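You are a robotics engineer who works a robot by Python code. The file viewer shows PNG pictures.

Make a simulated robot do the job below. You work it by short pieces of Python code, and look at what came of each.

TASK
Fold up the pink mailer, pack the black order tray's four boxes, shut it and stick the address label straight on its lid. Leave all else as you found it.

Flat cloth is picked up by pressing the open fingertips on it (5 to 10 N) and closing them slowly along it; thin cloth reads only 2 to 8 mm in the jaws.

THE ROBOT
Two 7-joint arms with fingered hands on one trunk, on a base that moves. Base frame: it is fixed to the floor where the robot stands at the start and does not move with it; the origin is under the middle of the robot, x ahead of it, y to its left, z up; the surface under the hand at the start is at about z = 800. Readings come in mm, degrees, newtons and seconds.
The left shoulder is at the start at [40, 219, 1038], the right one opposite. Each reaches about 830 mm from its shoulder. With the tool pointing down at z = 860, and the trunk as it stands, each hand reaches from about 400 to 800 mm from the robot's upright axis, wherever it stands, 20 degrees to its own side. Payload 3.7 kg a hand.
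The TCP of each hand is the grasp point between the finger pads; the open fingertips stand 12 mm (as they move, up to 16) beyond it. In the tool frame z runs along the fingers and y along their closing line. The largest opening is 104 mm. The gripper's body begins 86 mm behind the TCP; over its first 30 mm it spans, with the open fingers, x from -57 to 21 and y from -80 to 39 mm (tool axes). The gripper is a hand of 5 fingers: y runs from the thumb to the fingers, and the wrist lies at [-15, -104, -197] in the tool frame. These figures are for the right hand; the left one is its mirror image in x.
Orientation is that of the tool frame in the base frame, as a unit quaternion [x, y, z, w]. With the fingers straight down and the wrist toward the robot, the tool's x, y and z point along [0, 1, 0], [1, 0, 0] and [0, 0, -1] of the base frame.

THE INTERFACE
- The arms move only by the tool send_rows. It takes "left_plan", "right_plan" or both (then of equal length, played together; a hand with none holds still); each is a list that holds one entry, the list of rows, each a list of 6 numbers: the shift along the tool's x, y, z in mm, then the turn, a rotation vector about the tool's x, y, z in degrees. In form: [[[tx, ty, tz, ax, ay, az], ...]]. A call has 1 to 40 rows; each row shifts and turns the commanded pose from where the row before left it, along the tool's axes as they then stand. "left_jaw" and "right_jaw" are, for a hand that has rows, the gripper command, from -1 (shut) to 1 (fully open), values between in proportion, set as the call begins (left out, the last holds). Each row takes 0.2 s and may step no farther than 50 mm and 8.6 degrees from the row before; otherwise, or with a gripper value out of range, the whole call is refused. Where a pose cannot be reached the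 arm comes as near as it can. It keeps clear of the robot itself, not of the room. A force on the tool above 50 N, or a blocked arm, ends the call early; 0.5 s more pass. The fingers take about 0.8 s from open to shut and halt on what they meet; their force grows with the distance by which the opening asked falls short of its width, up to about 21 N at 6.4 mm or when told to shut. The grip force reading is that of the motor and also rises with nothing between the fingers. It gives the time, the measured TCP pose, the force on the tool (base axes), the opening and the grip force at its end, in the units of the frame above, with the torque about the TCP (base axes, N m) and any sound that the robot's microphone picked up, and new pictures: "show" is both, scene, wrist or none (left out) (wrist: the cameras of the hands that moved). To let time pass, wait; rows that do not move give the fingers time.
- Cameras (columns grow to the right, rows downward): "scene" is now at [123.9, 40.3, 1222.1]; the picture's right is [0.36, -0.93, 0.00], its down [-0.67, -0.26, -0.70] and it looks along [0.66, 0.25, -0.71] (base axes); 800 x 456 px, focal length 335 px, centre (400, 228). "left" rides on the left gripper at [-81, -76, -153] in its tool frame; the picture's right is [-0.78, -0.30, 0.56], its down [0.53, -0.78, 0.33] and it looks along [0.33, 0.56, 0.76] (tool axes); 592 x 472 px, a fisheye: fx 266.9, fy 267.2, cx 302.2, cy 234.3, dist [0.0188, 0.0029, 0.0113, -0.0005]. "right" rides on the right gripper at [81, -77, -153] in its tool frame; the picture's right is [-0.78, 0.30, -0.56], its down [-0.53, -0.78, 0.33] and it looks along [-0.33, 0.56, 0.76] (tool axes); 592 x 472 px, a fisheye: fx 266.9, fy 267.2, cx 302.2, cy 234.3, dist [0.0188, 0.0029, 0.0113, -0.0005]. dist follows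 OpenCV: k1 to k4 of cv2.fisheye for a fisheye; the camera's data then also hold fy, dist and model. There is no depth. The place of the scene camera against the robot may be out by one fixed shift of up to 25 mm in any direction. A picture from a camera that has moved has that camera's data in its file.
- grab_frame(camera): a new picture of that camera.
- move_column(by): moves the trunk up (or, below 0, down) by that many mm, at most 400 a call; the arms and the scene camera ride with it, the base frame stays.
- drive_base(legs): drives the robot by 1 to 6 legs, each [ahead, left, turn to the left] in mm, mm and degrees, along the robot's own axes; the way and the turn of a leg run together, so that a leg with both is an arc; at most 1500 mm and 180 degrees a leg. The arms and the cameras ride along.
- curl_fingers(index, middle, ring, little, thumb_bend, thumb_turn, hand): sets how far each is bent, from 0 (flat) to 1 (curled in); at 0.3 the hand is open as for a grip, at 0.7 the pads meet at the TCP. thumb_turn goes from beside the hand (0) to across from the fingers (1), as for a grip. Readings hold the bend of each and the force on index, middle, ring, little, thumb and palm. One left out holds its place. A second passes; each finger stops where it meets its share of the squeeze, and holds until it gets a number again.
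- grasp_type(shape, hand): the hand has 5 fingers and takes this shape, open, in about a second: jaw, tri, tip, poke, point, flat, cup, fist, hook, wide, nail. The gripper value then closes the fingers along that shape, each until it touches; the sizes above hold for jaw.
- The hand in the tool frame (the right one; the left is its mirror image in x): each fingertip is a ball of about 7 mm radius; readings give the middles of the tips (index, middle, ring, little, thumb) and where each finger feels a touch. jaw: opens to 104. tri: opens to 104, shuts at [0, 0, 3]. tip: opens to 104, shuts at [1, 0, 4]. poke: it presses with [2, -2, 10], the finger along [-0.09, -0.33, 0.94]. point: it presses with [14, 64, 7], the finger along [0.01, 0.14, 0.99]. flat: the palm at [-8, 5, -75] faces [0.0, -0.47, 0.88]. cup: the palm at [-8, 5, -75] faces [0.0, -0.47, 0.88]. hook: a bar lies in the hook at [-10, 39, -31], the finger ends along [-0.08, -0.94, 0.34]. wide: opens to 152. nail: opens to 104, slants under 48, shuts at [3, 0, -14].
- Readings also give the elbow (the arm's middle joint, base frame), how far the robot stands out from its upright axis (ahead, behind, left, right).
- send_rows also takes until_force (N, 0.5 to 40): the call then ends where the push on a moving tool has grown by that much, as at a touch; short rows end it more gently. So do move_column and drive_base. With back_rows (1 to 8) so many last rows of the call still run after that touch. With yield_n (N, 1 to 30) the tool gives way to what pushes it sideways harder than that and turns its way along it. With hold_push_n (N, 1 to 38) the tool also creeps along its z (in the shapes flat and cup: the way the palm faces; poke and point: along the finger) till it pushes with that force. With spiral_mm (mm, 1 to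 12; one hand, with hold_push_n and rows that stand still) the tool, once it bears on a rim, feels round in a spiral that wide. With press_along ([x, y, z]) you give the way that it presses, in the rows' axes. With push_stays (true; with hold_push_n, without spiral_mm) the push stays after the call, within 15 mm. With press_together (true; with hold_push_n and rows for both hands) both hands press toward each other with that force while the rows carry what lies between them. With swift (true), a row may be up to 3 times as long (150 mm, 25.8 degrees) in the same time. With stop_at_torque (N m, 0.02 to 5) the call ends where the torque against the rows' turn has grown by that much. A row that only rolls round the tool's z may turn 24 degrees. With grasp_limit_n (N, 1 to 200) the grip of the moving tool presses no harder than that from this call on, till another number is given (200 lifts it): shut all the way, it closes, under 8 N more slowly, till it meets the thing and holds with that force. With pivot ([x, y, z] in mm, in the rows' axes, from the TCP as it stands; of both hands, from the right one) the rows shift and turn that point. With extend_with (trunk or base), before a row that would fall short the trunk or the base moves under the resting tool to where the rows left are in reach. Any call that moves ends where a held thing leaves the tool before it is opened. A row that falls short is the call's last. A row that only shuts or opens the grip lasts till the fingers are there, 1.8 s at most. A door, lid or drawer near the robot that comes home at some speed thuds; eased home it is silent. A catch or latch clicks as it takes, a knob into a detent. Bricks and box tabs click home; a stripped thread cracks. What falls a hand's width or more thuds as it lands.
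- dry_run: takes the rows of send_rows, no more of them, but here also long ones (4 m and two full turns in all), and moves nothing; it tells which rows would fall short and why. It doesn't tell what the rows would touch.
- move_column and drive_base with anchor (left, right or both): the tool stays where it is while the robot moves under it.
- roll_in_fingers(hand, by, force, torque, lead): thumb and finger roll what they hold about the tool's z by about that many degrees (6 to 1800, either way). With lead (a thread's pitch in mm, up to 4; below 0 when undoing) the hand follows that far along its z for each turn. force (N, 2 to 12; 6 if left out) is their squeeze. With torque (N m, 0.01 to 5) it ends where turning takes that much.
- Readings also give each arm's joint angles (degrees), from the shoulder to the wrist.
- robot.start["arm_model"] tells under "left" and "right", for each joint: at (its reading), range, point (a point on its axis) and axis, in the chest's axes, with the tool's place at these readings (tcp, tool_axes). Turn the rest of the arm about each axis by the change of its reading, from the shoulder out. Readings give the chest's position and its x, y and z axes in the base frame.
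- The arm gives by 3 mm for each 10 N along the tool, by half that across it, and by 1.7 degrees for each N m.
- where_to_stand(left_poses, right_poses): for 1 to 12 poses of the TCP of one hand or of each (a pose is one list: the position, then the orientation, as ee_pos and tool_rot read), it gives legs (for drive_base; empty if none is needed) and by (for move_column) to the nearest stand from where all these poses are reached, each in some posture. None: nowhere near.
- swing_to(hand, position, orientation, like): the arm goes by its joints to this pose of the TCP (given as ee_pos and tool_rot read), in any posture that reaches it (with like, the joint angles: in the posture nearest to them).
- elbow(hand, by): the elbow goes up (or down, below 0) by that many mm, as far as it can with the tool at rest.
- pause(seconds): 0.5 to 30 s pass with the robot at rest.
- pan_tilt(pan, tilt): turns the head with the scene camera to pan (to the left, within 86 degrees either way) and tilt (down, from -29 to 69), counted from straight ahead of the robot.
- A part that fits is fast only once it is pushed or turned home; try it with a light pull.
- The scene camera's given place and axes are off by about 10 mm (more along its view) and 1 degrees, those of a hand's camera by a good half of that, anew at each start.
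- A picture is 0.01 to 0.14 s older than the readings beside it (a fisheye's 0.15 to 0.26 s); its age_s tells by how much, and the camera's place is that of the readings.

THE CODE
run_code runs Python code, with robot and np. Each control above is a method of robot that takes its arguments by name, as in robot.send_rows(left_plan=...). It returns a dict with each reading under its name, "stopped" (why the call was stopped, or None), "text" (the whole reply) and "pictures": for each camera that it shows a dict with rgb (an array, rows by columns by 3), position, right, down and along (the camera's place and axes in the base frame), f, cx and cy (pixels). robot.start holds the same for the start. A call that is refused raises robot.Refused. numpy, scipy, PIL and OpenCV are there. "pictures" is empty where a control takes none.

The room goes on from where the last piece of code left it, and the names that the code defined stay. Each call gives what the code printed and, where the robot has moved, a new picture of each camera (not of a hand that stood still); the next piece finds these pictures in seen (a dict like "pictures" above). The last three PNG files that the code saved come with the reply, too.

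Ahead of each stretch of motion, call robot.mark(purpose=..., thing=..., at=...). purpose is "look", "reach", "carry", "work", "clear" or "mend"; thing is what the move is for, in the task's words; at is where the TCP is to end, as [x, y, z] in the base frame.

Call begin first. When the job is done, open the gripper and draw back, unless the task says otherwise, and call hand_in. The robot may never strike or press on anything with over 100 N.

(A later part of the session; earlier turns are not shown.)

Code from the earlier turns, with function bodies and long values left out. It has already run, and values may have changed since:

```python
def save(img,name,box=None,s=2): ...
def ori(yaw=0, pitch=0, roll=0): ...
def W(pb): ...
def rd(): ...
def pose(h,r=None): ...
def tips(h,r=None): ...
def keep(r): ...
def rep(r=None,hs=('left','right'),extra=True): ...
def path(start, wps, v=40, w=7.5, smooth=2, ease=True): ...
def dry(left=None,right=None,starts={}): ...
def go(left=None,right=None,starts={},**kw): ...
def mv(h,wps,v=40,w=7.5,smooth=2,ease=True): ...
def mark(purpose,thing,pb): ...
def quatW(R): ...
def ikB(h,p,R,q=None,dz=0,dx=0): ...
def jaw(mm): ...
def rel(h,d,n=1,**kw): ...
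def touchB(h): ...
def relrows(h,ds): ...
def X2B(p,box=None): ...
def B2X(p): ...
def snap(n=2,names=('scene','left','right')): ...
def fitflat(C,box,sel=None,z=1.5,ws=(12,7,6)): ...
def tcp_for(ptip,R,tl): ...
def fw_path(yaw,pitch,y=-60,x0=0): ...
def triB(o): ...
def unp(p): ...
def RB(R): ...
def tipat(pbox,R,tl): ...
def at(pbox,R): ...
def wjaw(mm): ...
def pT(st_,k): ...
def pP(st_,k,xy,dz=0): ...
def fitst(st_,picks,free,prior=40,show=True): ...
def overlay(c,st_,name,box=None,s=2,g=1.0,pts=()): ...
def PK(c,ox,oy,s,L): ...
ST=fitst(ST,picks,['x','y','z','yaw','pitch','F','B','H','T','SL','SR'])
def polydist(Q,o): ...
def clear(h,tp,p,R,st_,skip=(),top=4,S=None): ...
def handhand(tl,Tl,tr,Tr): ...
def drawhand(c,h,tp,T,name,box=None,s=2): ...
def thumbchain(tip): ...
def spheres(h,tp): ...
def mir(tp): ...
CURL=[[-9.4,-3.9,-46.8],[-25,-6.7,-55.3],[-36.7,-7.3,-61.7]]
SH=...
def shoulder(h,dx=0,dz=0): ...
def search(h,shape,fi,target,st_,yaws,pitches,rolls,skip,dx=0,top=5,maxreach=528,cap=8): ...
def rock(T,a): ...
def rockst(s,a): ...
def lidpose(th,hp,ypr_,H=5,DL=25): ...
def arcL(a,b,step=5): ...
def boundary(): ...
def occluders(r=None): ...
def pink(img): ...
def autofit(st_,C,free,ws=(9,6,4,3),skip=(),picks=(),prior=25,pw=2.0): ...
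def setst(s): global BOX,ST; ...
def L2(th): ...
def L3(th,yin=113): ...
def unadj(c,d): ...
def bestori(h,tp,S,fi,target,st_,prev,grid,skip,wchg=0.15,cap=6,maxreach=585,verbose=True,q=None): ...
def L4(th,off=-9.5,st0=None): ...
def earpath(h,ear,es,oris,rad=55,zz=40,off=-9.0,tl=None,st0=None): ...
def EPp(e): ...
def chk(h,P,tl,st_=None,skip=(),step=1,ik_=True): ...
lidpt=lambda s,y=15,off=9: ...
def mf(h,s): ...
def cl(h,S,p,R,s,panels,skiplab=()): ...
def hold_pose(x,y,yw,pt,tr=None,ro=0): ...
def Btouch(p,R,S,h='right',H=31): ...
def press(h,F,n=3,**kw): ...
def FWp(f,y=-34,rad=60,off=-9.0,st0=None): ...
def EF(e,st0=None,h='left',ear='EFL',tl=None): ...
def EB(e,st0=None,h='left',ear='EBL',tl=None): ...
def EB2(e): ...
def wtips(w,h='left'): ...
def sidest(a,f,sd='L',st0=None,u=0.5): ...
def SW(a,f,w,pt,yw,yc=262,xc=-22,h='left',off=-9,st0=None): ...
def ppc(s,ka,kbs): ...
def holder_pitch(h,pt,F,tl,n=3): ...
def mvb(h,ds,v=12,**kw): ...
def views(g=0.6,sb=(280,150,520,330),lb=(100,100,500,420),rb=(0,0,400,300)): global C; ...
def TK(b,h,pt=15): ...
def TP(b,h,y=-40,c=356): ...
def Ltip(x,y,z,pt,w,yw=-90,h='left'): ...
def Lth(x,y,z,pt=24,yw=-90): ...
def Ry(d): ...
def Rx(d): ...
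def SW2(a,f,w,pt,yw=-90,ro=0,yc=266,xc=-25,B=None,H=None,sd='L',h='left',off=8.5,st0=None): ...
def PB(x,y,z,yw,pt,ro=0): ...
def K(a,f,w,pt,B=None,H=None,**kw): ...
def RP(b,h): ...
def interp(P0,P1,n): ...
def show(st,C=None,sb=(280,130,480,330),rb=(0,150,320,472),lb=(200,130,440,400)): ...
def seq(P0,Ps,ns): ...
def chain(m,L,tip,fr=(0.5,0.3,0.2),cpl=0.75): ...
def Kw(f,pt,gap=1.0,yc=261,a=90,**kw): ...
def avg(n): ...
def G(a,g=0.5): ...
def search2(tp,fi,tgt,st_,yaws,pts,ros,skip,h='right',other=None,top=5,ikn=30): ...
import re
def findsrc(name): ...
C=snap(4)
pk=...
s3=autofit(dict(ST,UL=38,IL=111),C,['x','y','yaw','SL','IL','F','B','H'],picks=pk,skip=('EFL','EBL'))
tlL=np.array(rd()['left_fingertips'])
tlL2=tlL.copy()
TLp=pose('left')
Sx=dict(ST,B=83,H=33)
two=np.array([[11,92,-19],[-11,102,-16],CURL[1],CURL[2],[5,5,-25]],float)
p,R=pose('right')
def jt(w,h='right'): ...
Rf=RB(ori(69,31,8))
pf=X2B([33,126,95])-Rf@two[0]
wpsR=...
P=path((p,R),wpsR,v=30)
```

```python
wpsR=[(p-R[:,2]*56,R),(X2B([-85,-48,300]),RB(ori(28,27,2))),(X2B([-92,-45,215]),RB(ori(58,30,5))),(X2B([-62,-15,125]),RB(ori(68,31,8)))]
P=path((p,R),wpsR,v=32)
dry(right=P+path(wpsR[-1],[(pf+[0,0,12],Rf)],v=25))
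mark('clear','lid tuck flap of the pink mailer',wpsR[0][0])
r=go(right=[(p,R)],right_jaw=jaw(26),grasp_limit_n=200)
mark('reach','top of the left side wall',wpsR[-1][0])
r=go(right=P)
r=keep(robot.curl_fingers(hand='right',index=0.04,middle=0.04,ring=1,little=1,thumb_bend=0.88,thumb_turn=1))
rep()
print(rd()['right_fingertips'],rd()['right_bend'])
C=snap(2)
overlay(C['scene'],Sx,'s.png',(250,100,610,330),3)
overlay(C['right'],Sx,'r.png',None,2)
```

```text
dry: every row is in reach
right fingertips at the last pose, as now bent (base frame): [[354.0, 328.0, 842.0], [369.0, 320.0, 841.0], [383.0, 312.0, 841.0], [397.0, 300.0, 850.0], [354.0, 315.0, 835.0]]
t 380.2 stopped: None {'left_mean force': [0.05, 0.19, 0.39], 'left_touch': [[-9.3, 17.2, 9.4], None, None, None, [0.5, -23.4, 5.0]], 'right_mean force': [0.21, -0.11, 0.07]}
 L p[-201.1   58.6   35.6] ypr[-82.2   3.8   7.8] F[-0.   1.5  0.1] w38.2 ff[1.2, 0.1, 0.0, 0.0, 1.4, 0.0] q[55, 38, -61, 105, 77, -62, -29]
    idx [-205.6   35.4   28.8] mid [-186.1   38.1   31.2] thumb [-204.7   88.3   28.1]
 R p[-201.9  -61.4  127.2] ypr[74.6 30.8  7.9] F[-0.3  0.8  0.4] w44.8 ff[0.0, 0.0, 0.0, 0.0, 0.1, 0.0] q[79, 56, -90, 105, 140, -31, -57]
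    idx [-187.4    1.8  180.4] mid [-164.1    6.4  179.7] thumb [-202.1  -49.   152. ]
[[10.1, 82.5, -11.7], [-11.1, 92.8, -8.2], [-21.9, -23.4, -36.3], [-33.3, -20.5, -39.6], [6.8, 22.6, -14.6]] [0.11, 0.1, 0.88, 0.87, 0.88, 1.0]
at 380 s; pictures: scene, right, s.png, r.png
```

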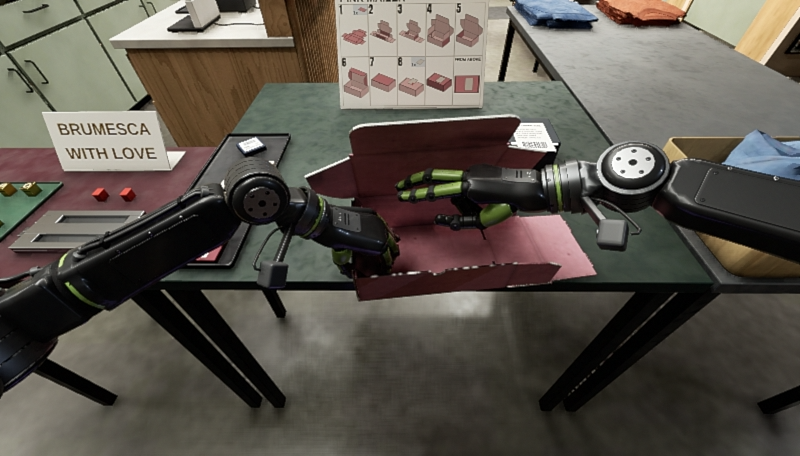

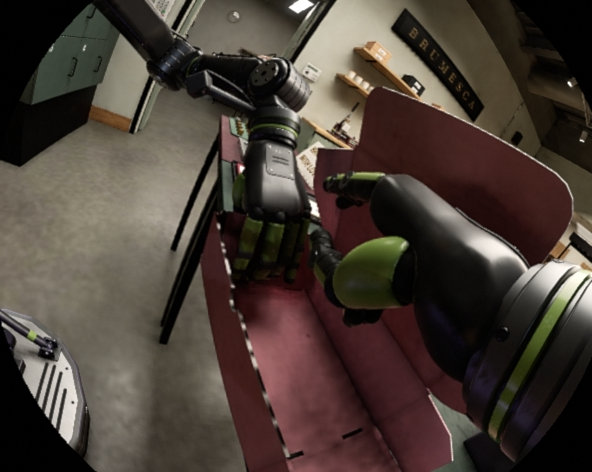

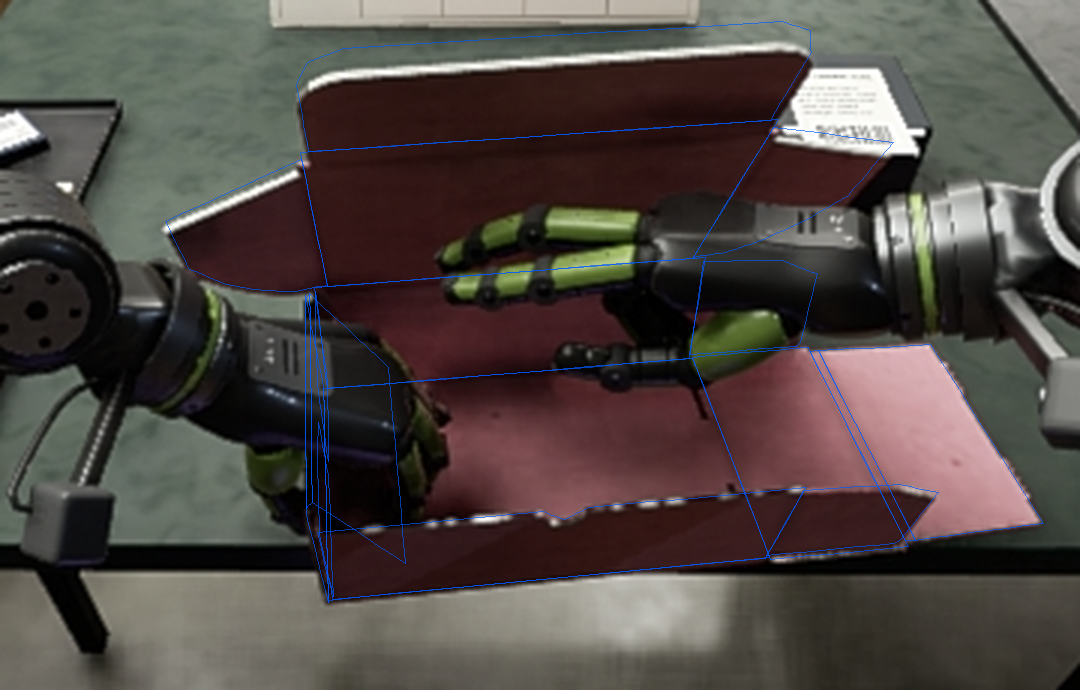

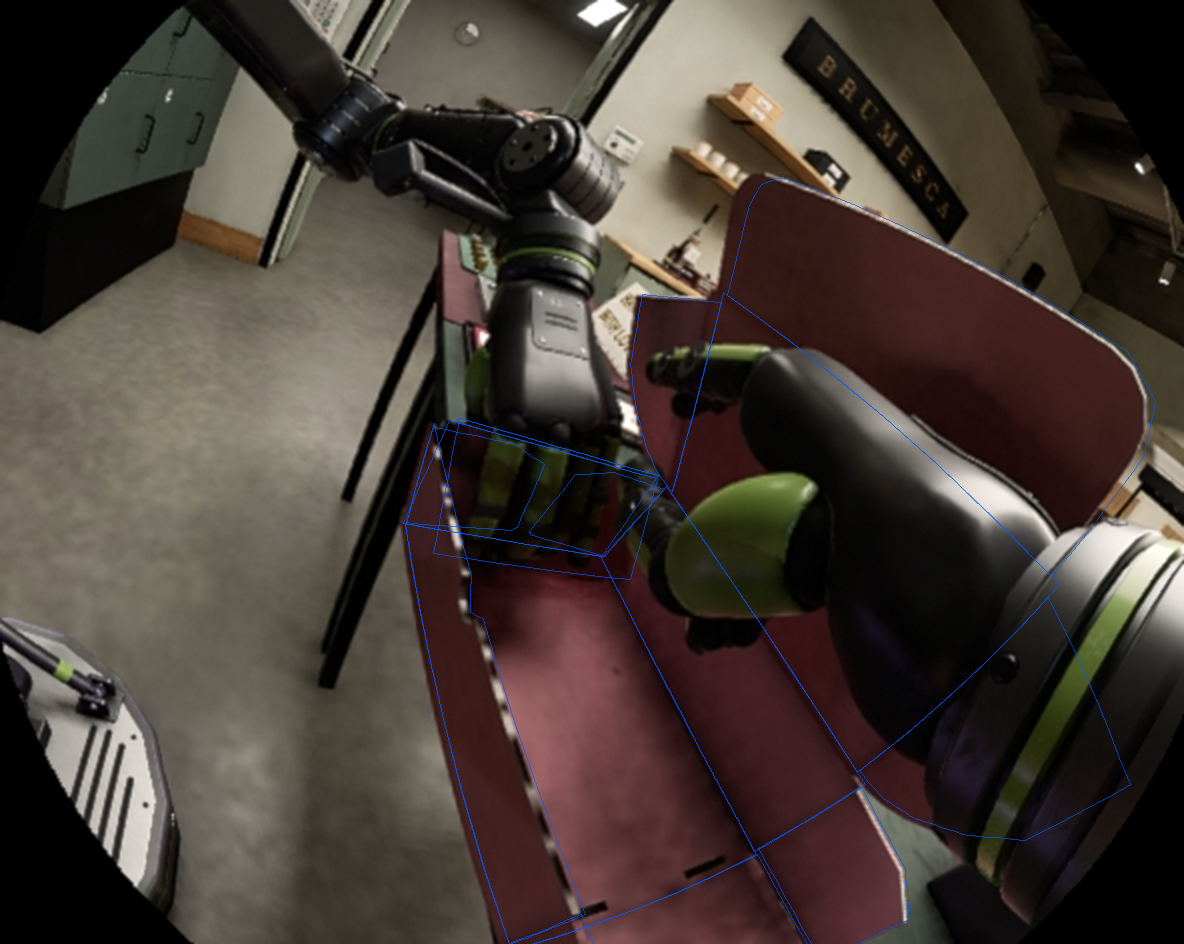

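```python
s4=autofit(dict(ST,B=84,H=35),C,['x','y','yaw','F','B','H','T'],skip=('EFL','EBL','SL','IL','UL'))
setst(s4)
two=np.array(rd()['right_fingertips']); tlL=np.array(rd()['left_fingertips']); TLp=pose('left')
two2=two.copy(); two2[0]=[11,90,-18]; two2[1]=[-11,100,-15]
for o,x in [((69,31,8),33),((69,28,8),36),((65,28,8),36),((72,31,10),33),((69,25,8),36),((72,27,8),33)]:
  for tw_ in (two,two2):
    R=RB(ori(*o)); p=X2B([x,126,95])-R@tw_[0]
    print(o,x,np.round(B2X(p)),np.round(B2X(p+R@tw_[1])),clear('right',tw_,p,R,ST,[(k,['i3','m3']) for k in('UL','IL','SL','EBL','EFL')],top=3),handhand(tlL,TLp,tw_,(p,R)))
```

```text
{'x': (-142.5, 3.1), 'y': (-40.5, 1.3), 'yaw': (7.1, 0.8), 'F': (80.2, 1.7), 'B': (87.3, 1.2), 'H': (28.4, 2.5), 'T': (0.0, 25.0)} [22, 47, 6] med 0.45
(69, 31, 8) 33 [12. 65. 42.] [ 57. 128.  94.] [(-6.2, 'H', 'palm'), (7.9, 'DL', 'm3'), (11.5, 'IL', 'm2')] (-5.3, 'l3', 't2')
(69, 31, 8) 33 [11. 62. 32.] [ 57. 128.  94.] [(-0.8, 'H', 'palm'), (7.5, 'DL', 'm3'), (10.3, 'IL', 'i2')] (-0.9, 'l3', 't2')
(69, 28, 8) 36 [15. 62. 45.] [ 60. 128.  94.] [(-11.9, 'H', 'palm'), (5.5, 'DL', 'm3'), (7.3, 'DR', 'wrist')] (-2.1, 'l3', 't2')
(69, 28, 8) 36 [13. 59. 36.] [ 60. 128.  94.] [(-6.4, 'H', 'palm'), (5.0, 'DL', 'm3'), (10.7, 'IL', 'i2')] (-0.5, 'l3', 't2')
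(65, 28, 8) 36 [10. 64. 45.] [ 60. 127.  94.] [(-5.7, 'H', 'palm'), (5.7, 'DL', 'm3'), (11.9, 'IL', 'i2')] (-7.5, 'l3', 't2')
(65, 28, 8) 36 [ 9. 60. 36.] [ 60. 126.  94.] [(-0.0, 'H', 'palm'), (5.4, 'DL', 'm3'), (10.5, 'IL', 'i2')] (-5.2, 'l3', 't2')
(72, 31, 10) 33 [14. 64. 42.] [ 57. 130.  94.] [(-10.7, 'H', 'palm'), (5.3, 'DR', 'wrist'), (8.1, 'DL', 'm3')] (-2.7, 'l3', 't2')
(72, 31, 10) 33 [12. 61. 32.] [ 57. 129.  94.] [(-5.2, 'H', 'palm'), (7.6, 'DL', 'm3'), (10.0, 'IL', 'm2')] (0.9, 'l3', 't2')
(69, 25, 8) 36 [14. 59. 49.] [ 60. 129.  93.] [(-14.7, 'H', 'palm'), (-1.2, 'DR', 'wrist'), (3.9, 'T', 'wrist')] (-0.4, 'l3', 't2')
(69, 25, 8) 36 [13. 56. 40.] [ 60. 128.  93.] [(-9.4, 'H', 'palm'), (4.3, 'DR', 'wrist'), (5.3, 'DL', 'm3')] (-0.8, 'l3', 't2')
(72, 27, 8) 33 [15. 60. 46.] [ 56. 130.  94.] [(-14.8, 'H', 'palm'), (-4.5, 'DR', 'wrist'), (7.4, 'T', 'wrist')] (-0.3, 'l3', 't2')
(72, 27, 8) 33 [14. 57. 37.] [ 57. 129.  94.] [(-9.5, 'H', 'palm'), (0.8, 'DR', 'wrist'), (7.6, 'DL', 'm3')] (0.6, 'l3', 't3')
at 380 s; pictures: none, as the robot has not moved
```

```python
pk=PK(C['scene'],250,100,3,[('H',(313.3,113),(304,163)),('DL',(284.5,182.8),(165,231)),('H',(313.3,-113),(777,132)),('DR',(284.5,-182.8),(888,157)),('F',(-80,121),(329,602)),('F',(-80,-121),(770,560)),('IR',(-74.5,-286.4),(1040,523)),('IR',(74.5,-286.4),(932,346)),('EFR',(-140.5,-196.5),(928,494))])
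pk+=PK(C['right'],0,0,2,[('B',(159.3,-121),(860,788)),('B',(80,-121),(757,850)),('DL',(284.5,182.8),(641,295)),('H',(313.3,113),(718,294))])
s4=fitst(dict(ST,B=84,H=35),pk,['x','y','yaw','F','B','H'])
setst(s4)
tl3=tlL.copy(); tl3[3]=[42,22,-10]
sk=[(k,['i3','m3']) for k in('UL','IL','SL','EBL','EFL')]
for tw_ in (two,two2):
  for x in (28,34):
    print(x)
    search2(tw_,0,X2B([x,126,95]),ST,range(53,82,4),range(27,52,4),range(-5,26,5),sk,other=(tl3,TLp),top=3)
```

```text
{'x': -141.8, 'y': -37.7, 'yaw': 6.4, 'F': 82.7, 'B': 82.6, 'H': 35.7} res [1.7 0.8 0.7 2.7 1.5 2.4 1.1 0.3 2.5 3.3 1.6 1.7 0.9]
28
   5.9 (69, 39, 0, 489, np.float64(5.9), [(8.2, 'H', 'palm'), (10.3, 'IL', 'i2')]) e   0 a  0 mar  45 q[ 39.  22. -42.  81. 101. -47. -63.] elb
   4.8 (69, 35, 0, 483, np.float64(5.6), [(4.8, 'H', 'palm'), (10.9, 'IL', 'i2')]) e   0 a  0 mar  49 q[ 43.  26. -49.  83. 101. -44. -57.] elb
   4.6 (69, 39, -5, 486, np.float64(4.6), [(7.7, 'H', 'palm'), (10.1, 'IL', 'i2')]) e   0 a  0 mar  46 q[ 39.  23. -43.  82. 101. -45. -67.] elb
34
   7.2 (69, 43, 5, 503, np.float64(8.0), [(7.2, 'IL', 't3'), (7.6, 'H', 'palm')]) e   0 a  0 mar  41 q[ 35.  18. -35.  77. 103. -51. -66.] elb
   5.7 (65, 35, 0, 472, np.float64(6.7), [(5.7, 'H', 'palm'), (10.0, 'DL', 'm3')]) e   0 a  0 mar  51 q[ 45.  28. -54.  86.  99. -37. -52.] elb
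   5.6 (69, 43, 0, 502, np.float64(11.5), [(5.6, 'F', 'cam'), (6.3, 'H', 'palm')]) e   0 a  0 mar  41 q[ 35.  18. -35.  77. 102. -50. -70.] elb
28
   7.3 (73, 39, 5, 512, np.float64(7.3), [(7.8, 'F', 'cam'), (7.8, 'H', 'palm')]) e   0 a  0 mar  41 q[ 39.  18. -38.  74. 103. -56. -66.] elb
   6.4 (69, 35, 0, 486, np.float64(6.4), [(9.3, 'H', 'palm'), (9.5, 'IL', 'i2')]) e   0 a  0 mar  48 q[ 42.  25. -47.  82. 101. -45. -59.] elb
   6.0 (69, 39, 0, 493, np.float64(6.0), [(8.0, 'F', 'wrist'), (8.5, 'IL', 't3')]) e   0 a  0 mar  45 q[ 38.  22. -41.  80. 101. -47. -65.] elb
34
   8.4 (65, 35, 0, 476, np.float64(8.4), [(9.3, 'IL', 'i2'), (9.7, 'DL', 'm3')]) e   0 a  0 mar  51 q[ 43.  28. -52.  85.  99. -38. -54.] elb
   7.3 (69, 39, 0, 499, np.float64(11.6), [(7.3, 'H', 'palm'), (8.5, 'IL', 't3')]) e   0 a  0 mar  44 q[ 38.  21. -40.  78. 101. -48. -66.] elb
   7.3 (65, 35, -5, 472, np.float64(7.3), [(9.0, 'DL', 'm3'), (9.1, 'IL', 'i2')]) e   0 a  0 mar  52 q[ 44.  29. -54.  86.  98. -35. -56.] elb
at 380 s; pictures: none, as the robot has not moved
```

```python
Rf=RB(ori(68,38,2)); tm=(two+two2)/2; pf=X2B([31,126,95])-Rf@tm[0]
print(B2X(pf),B2X(pf+Rf@tm[1]))
b=B2X(pf)
wps=[(X2B([b[0]-22,b[1]-62,b[2]+45]),RB(ori(68,35,4))),(X2B([b[0]-6,b[1]-22,b[2]+14]),Rf),(pf+[0,0,9],Rf)]
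P=path(pose('right'),wps,v=20)
for q in P: print(np.round(B2X(q[0])),clear('right',two,*q,ST,top=2),clear('right',two2,*q,ST,top=1),handhand(tlL,TLp,two,q),handhand(tlL,TLp,two2,q)[0])
print(clear('right',tm,pf-[0,0,8],Rf,ST,sk,top=4),handhand(tlL,TLp,tm,(pf-[0,0,8],Rf)))
dry(right=P)
```

```text
[16.6 68.4 29.9] [ 54.9 127.1  97.9]
[-55. -14. 121.] [(20.3, 'H', 'palm'), (20.3, 'T', 'palm')] [(20.3, 'H', 'palm')] (37.4, 'palm', 'm3') 44.7
[-42.  -8. 108.] [(15.6, 'H', 'palm'), (19.6, 'T', 'palm')] [(15.6, 'H', 'palm')] (26.5, 'palm', 'i3') 32.6
[-28.  -3.  95.] [(10.8, 'H', 'palm'), (26.6, 'T', 'palm')] [(10.8, 'H', 'palm')] (15.0, 'palm', 'i3') 20.9
[-14.   3.  83.] [(6.1, 'H', 'palm'), (34.2, 'DR', 'palm')] [(6.1, 'H', 'palm')] (10.5, 'palm', 'i3') 14.8
[-3. 12. 70.] [(4.0, 'H', 'palm'), (37.1, 'DR', 'ring')] [(4.0, 'H', 'palm')] (11.2, 'palm', 'i3') 13.1
[ 3. 27. 59.] [(5.4, 'H', 'palm'), (28.5, 'DL', 'm3')] [(5.4, 'H', 'palm')] (10.3, 'palm', 'i2') 10.7
[ 9. 42. 48.] [(6.9, 'H', 'palm'), (20.1, 'DL', 'm3')] [(6.9, 'H', 'palm')] (2.4, 'l3', 't3') 2.4
[14. 59. 41.] [(5.9, 'H', 'palm'), (8.1, 'IL', 'i3')] [(5.9, 'H', 'palm')] (-2.4, 'l3', 't2') -2.4
[17. 68. 39.] [(4.6, 'UL', 'i3'), (4.7, 'H', 'palm')] [(4.7, 'H', 'palm')] (-4.2, 'l3', 't2') -4.2
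[(4.5, 'IL', 'i2'), (5.6, 'UL', 'i2'), (7.6, 'F', 'wrist'), (8.5, 'EFR', 'wrist')] (3.1, 'l1', 'i1')
dry: every row is in reach
right fingertips at the last pose, as now bent (base frame): [[380.0, 385.0, 898.0], [403.0, 385.0, 900.0], [369.0, 281.0, 851.0], [380.0, 279.0, 855.0], [362.0, 339.0, 864.0]]
at 380 s; pictures: scene
```

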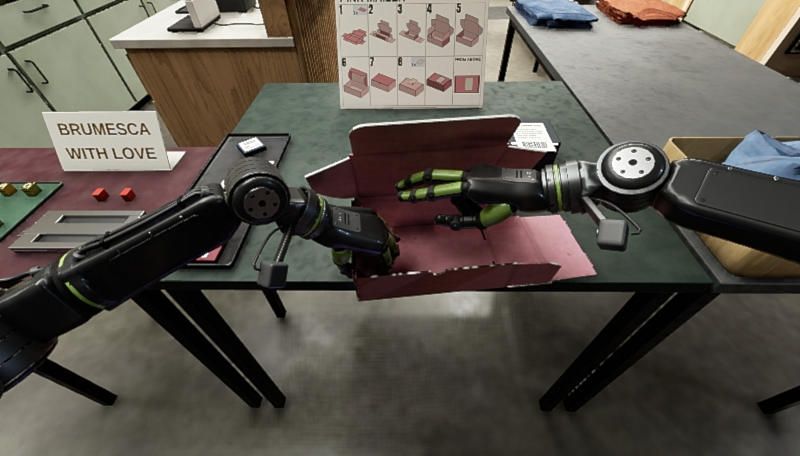

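```python
Rf=RB(ori(68,36,2)); pf=X2B([30,126,95])-Rf@tm[0]; b=B2X(pf)
wps=[(X2B([b[0]-24,b[1]-60,b[2]+42]),RB(ori(68,35,4))),(X2B([b[0]-6,b[1]-22,b[2]+12]),Rf),(pf+[0,0,7],Rf)]
mark('reach','top of the left side wall',pf)
r=keep(robot.curl_fingers(hand='left',little=0.6))
r=go(right=path(pose('right'),wps,v=22))
rep(); print(rd()['right_fingertips'],rd()['right_bend']); print([np.round(B2X(t)) for t in tips('right')])
C=snap(2)
overlay(C['scene'],ST,'s.png',(290,160,510,320),5)
overlay(C['right'],ST,'r.png',(150,100,450,400),3.5)
```

```text
t 383.8 stopped: None {'left_touch': [[-8.8, 17.2, 9.5], None, None, None, None]}
 L p[-201.3   58.9   35.6] ypr[-82.1   4.1   7.9] F[ 0.1 -0.2 -0.3] w40.1 ff[1.1, 0.0, 0.0, 0.1, 0.4, 0.0] q[55, 38, -61, 105, 77, -62, -29]
    idx [-205.7   35.7   29. ] mid [-186.2   38.4   31.4] thumb [-203.1   90.9   30.3]
 R p[-134.9   31.8   39.1] ypr[74.4 36.2  2.2] F[ 0.5  0.6 -0.2] w56.3 ff[0.0, 0.0, 0.0, 0.1, 0.0, 0.1] q[61, 34, -80, 84, 137, -26, -74]
    idx [-126.5   94.5  111.5] mid [-101.9   98.9  109.9] thumb [-138.2   42.7   64.7]
[[11.6, 93.1, -21.1], [-10.9, 101.4, -14.1], [-24.3, -10.5, -62.5], [-36.6, -10.3, -67.2], [7.1, 22.7, -14.8]] [0.01, 0.04, 1.0, 1.0, 0.87, 1.0]
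[array([ 30., 130., 112.]), array([ 55., 131., 110.]), array([22., 16., 82.]), array([32.,  9., 86.]), array([13., 79., 65.])]
at 384 s; pictures: scene, right, left, s.png, r.png
```

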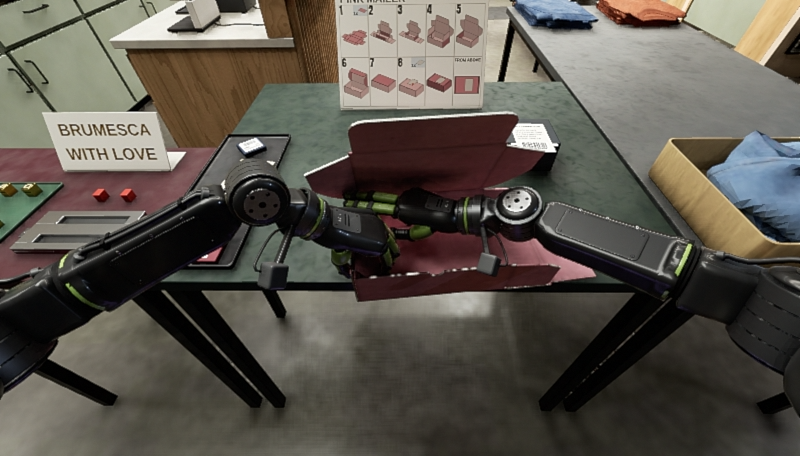

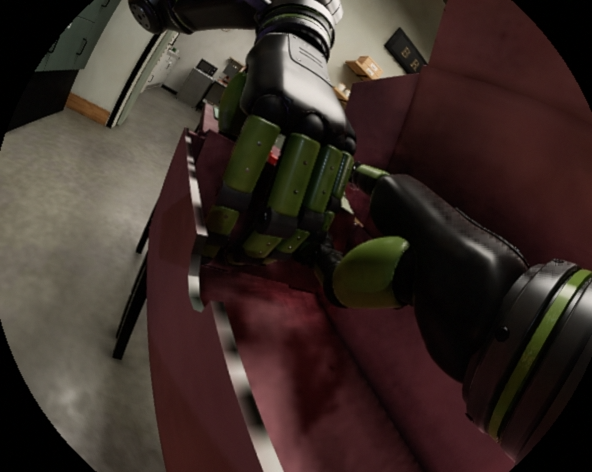

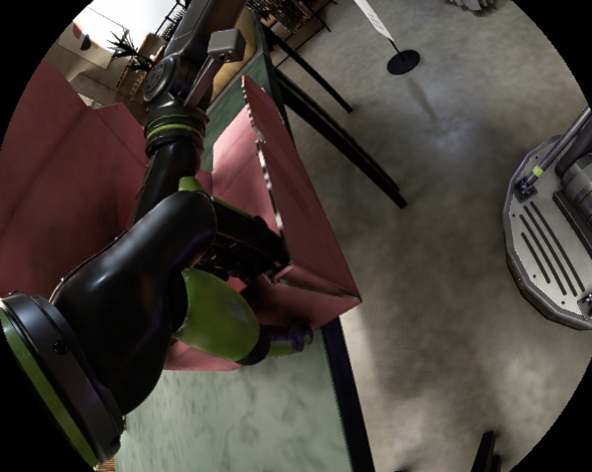

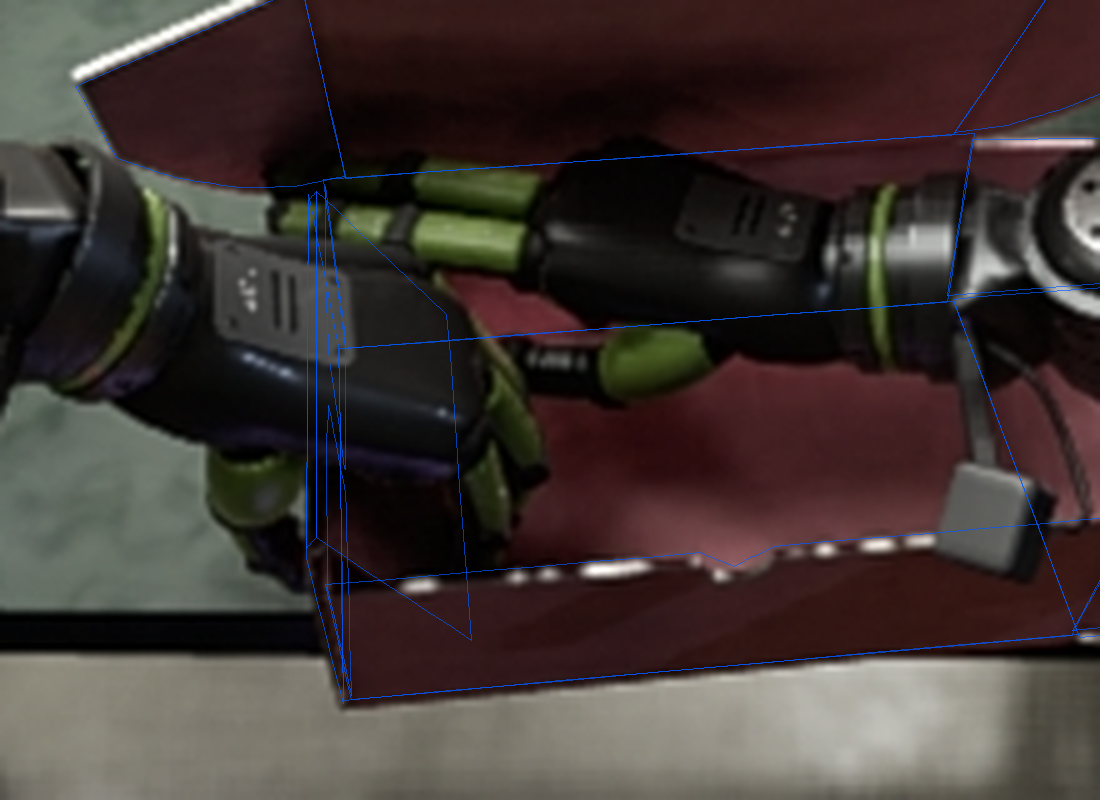

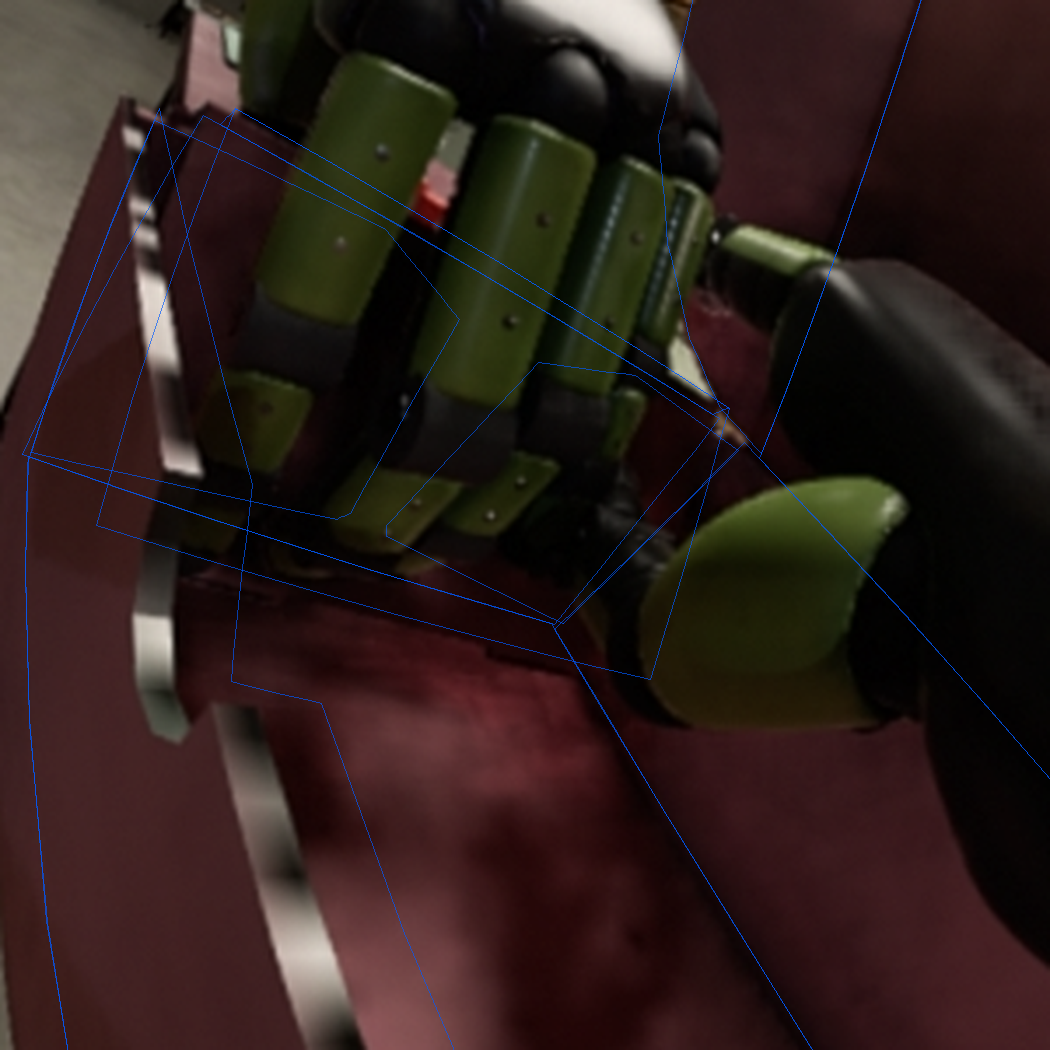

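```python
two=np.array(rd()['right_fingertips']); tlL=np.array(rd()['left_fingertips']); TLp=pose('left')
Rf=RB(ori(68,31.5,1)); pf=X2B([31,127,95])-Rf@two[0]
print(np.round(B2X(pf)),np.round(B2X(pf+Rf@two[1])),clear('right',two,pf,Rf,ST,sk,top=4),handhand(tlL,TLp,two,(pf,Rf)))
print(clear('right',two,pf-[0,0,10],Rf,ST,sk+[('IL',['i2','m2']),('UL',['i2','m2']),('SL',['i2','m2'])],top=4),handhand(tlL,TLp,two,(pf-[0,0,10],Rf)))
mark('work','press the top of the left side wall down',pf)
r=go(right=interp(pose('right'),(pf,Rf),3))
rep(hs=('right',))
r=press('right',15,n=4)
rep(); print([np.round(B2X(t)) for t in tips('right')])
C=snap(3)
save(G(C['left']['rgb'],0.55),'l.png',(240,230,370,340),8)
overlay(C['right'],ST,'r.png',(150,100,450,400),3.5)
```

```text
[15. 60. 28.] [ 56. 129.  93.] [(7.0, 'IL', 'm2'), (7.3, 'H', 'palm'), (8.0, 'UL', 'm2'), (11.2, 'EBL', 'm2')] (1.2, 'l3', 't3')
[(4.1, 'EBL', 'm2'), (8.3, 'IL', 't3'), (12.1, 'H', 'palm'), (18.1, 'DL', 'm3')] (4.8, 'l1', 'i1')
t 385.0 stopped: None {'left_touch': [[-9.0, 17.0, 9.7], None, None, None, [0.4, -24.5, 5.3]]}
 R p[-132.8   23.6   27.3] ypr[74.3 31.4  1. ] F[-0.1 -0.7 -0.7] w56.3 ff[0.0, 0.0, 0.1, 0.0, 0.0, 0.0] q[65, 34, -85, 83, 134, -25, -69]
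    idx [-124.4   92.4   94. ] mid [-99.8  96.6  92. ] thumb [-136.    36.7   51.9]
t 386.3 stopped: None {'left_mean force': [0.5, 0.82, 0.51], 'left_touch': [[-9.4, 16.7, 9.8], None, None, None, [1.6, -23.6, 5.5]], 'right_mean force': [0.27, -0.42, 4.9], 'right_touch': [[10.8, 88.5, -23.2], [-12.3, 96.5, -18.2], None, None, None]}
 L p[-202.7   59.2   35. ] ypr[-82.1   3.9   7.9] F[ 0.4  1.5 -0.2] w38.8 ff[0.8, 0.0, 0.0, 0.0, 1.7, 0.0] q[55, 38, -61, 105, 77, -62, -30]
    idx [-207.2   36.    28.3] mid [-187.7   38.7   30.7] thumb [-204.7   90.1   27.9]
 R p[-133.2   23.    18.2] ypr[74.2 32.8  0.8] F[ 0.2  0.1 11.5] w57.8 ff[5.2, 4.7, 0.0, 0.0, 0.0, 0.0] q[62, 34, -82, 82, 134, -26, -72]
    idx [-126.2   91.4   89. ] mid [-100.1   93.9   88.3] thumb [-136.7   35.5   43. ]
[array([ 30., 127.,  89.]), array([ 56., 126.,  88.]), array([22., 10., 65.]), array([33.,  4., 69.]), array([13., 72., 43.])]
at 386 s; pictures: scene, right, left, l.png, r.png
```

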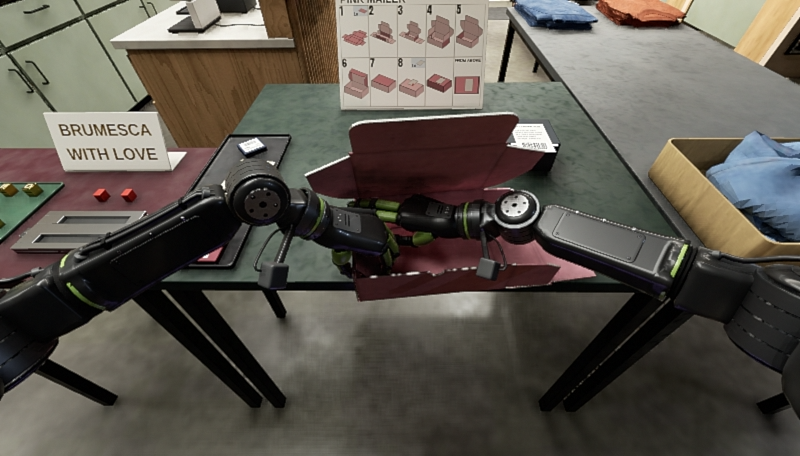

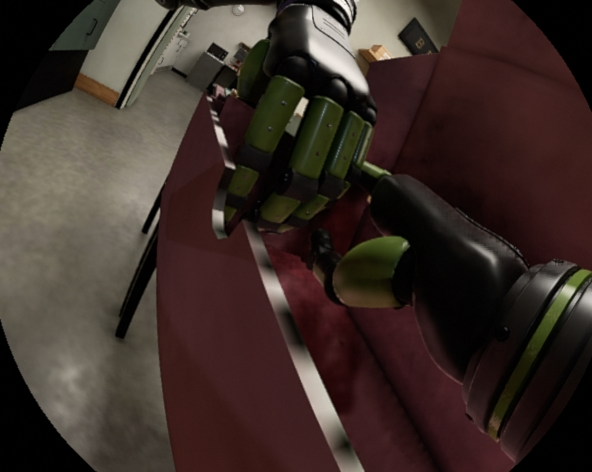

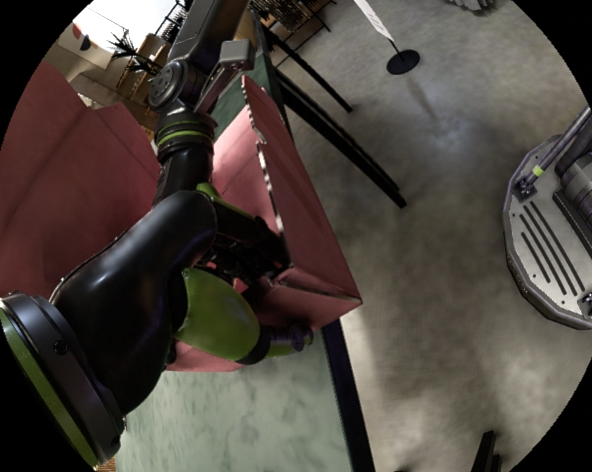

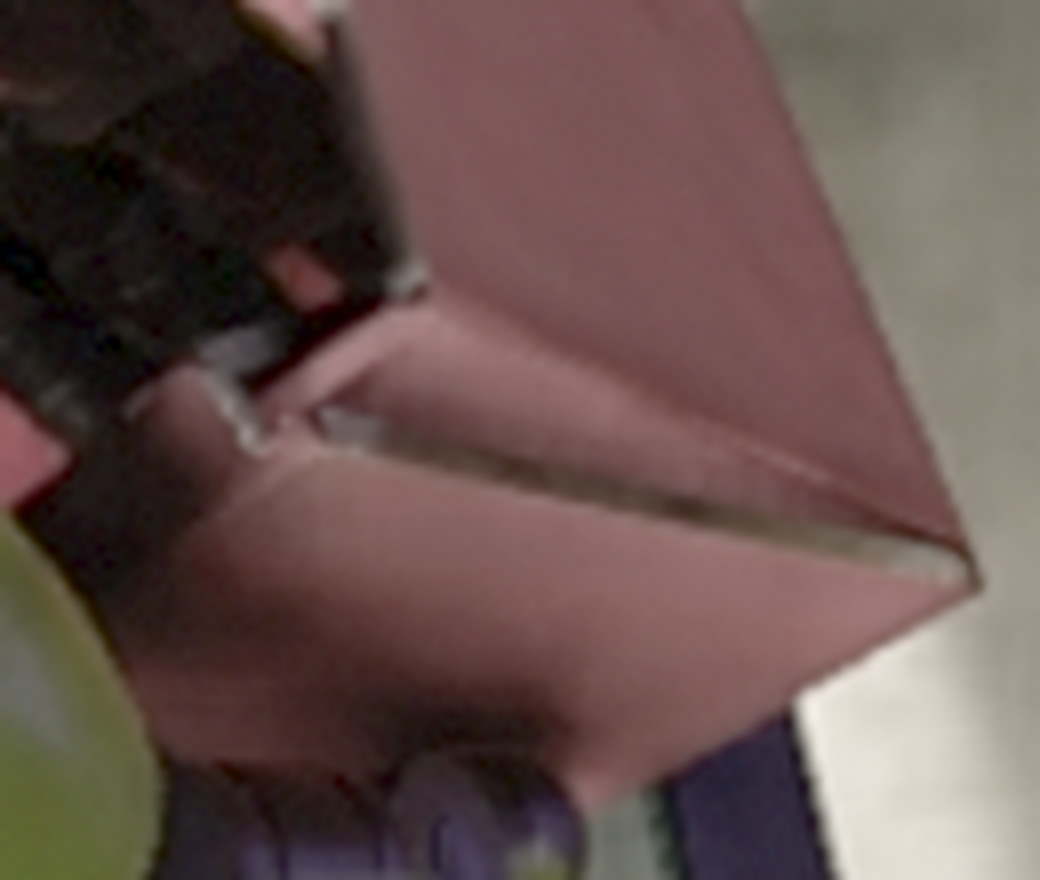

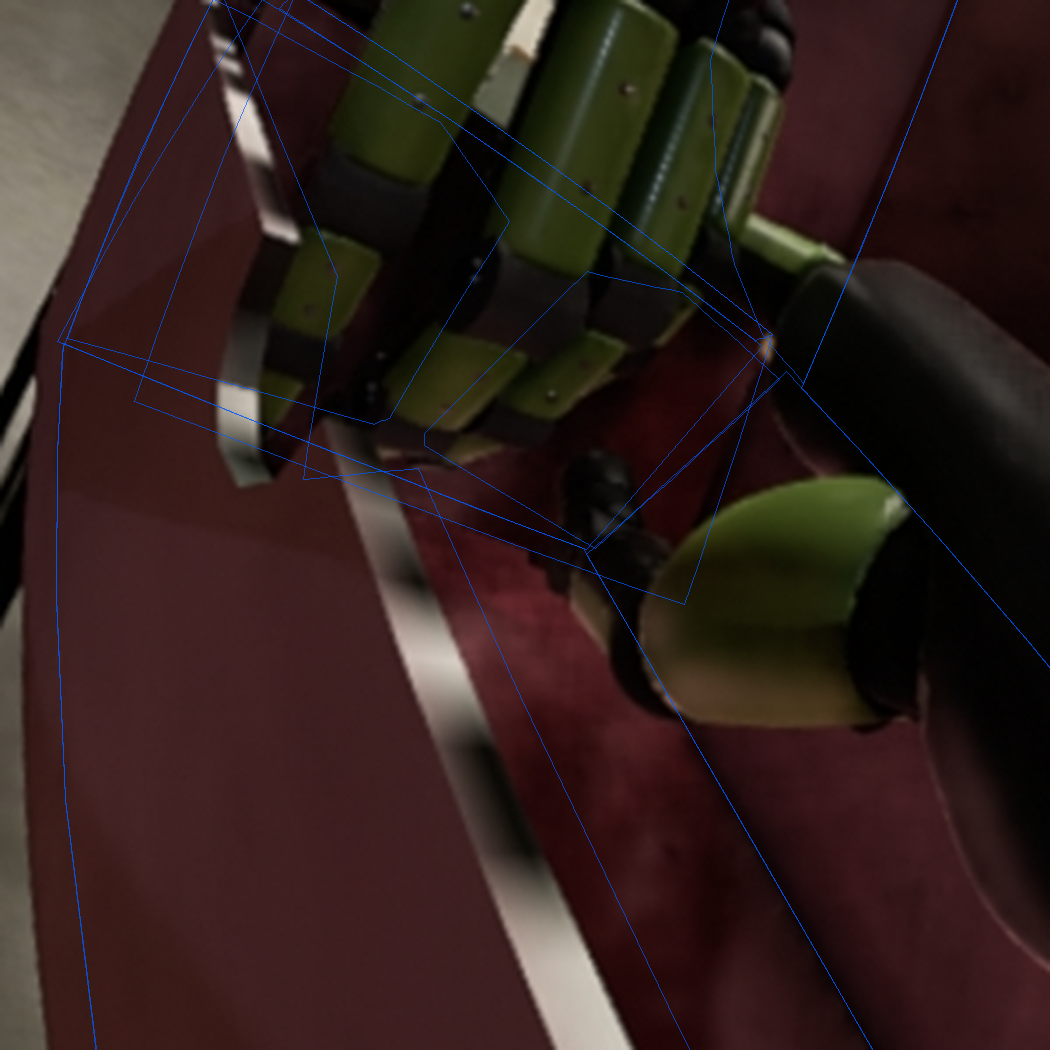

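```python
mark('work','press the left inner wall home',pose('left')[0])
r=keep(robot.curl_fingers(hand='left',index=0.86,middle=0.86,ring=0.86,thumb_bend=0.59))
rep(); print([np.round(B2X(t)) for t in tips('left')],[np.round(B2X(t)) for t in tips('right')], rd()['left_bend'])
def snd(r): return [l for l in r['text'].split('\n') if re.search('sound|click|thud|heard|crack',l)]
print(snd(r))
C=snap(3)
save(G(C['left']['rgb'],0.55),'l.png',(240,230,370,340),8)
save(G(C['right']['rgb'],0.6),'r.png',(150,50,450,350),3.5)
```

```text
t 387.8 stopped: None {'left_mean force': [2.22, -0.07, 0.15], 'left_touch': [[-7.7, 7.5, 6.2], [10.8, 5.9, 4.6], [27.2, 2.5, -2.1], None, [0.1, -15.4, 4.2]], 'right_mean force': [-0.95, -0.14, 13.42], 'right_touch': [[10.2, 85.5, -24.4], [-11.8, 96.2, -18.3], None, None, None]}
 L p[-201.3   57.3   34.6] ypr[-82.4   3.8   7.7] F[ 3.2 -1.8 -0.4] w19.8 ff[0.8, 3.9, 5.4, 0.1, 9.2, 0.1] q[55, 38, -61, 105, 77, -62, -30]
    idx [-205.3   43.4   30.9] mid [-188.9   49.    33.8] thumb [-204.4   78.9   29.4]
 R p[-133.2   22.5   15. ] ypr[74.5 33.6  0.7] F[-1.3  0.4 14.2] w56.9 ff[7.4, 6.4, 0.0, 0.1, 0.0, 0.0] q[61, 33, -81, 81, 135, -27, -74]
    idx [-124.9   90.3   86.3] mid [-101.5   93.6   85.1] thumb [-136.9   34.6   39.9]
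[array([-54.,  88.,  31.]), array([-37.,  91.,  34.]), array([-22.,  95.,  41.]), array([-8., 79., 55.]), array([-49., 123.,  29.])] [array([ 31., 125.,  86.]), array([ 55., 126.,  85.]), array([22.,  9., 61.]), array([33.,  3., 65.]), array([13., 71., 40.])] [0.65, 0.69, 0.71, 0.6, 0.62, 1.0]
[]
at 388 s; pictures: scene, left, l.png, r.png
```

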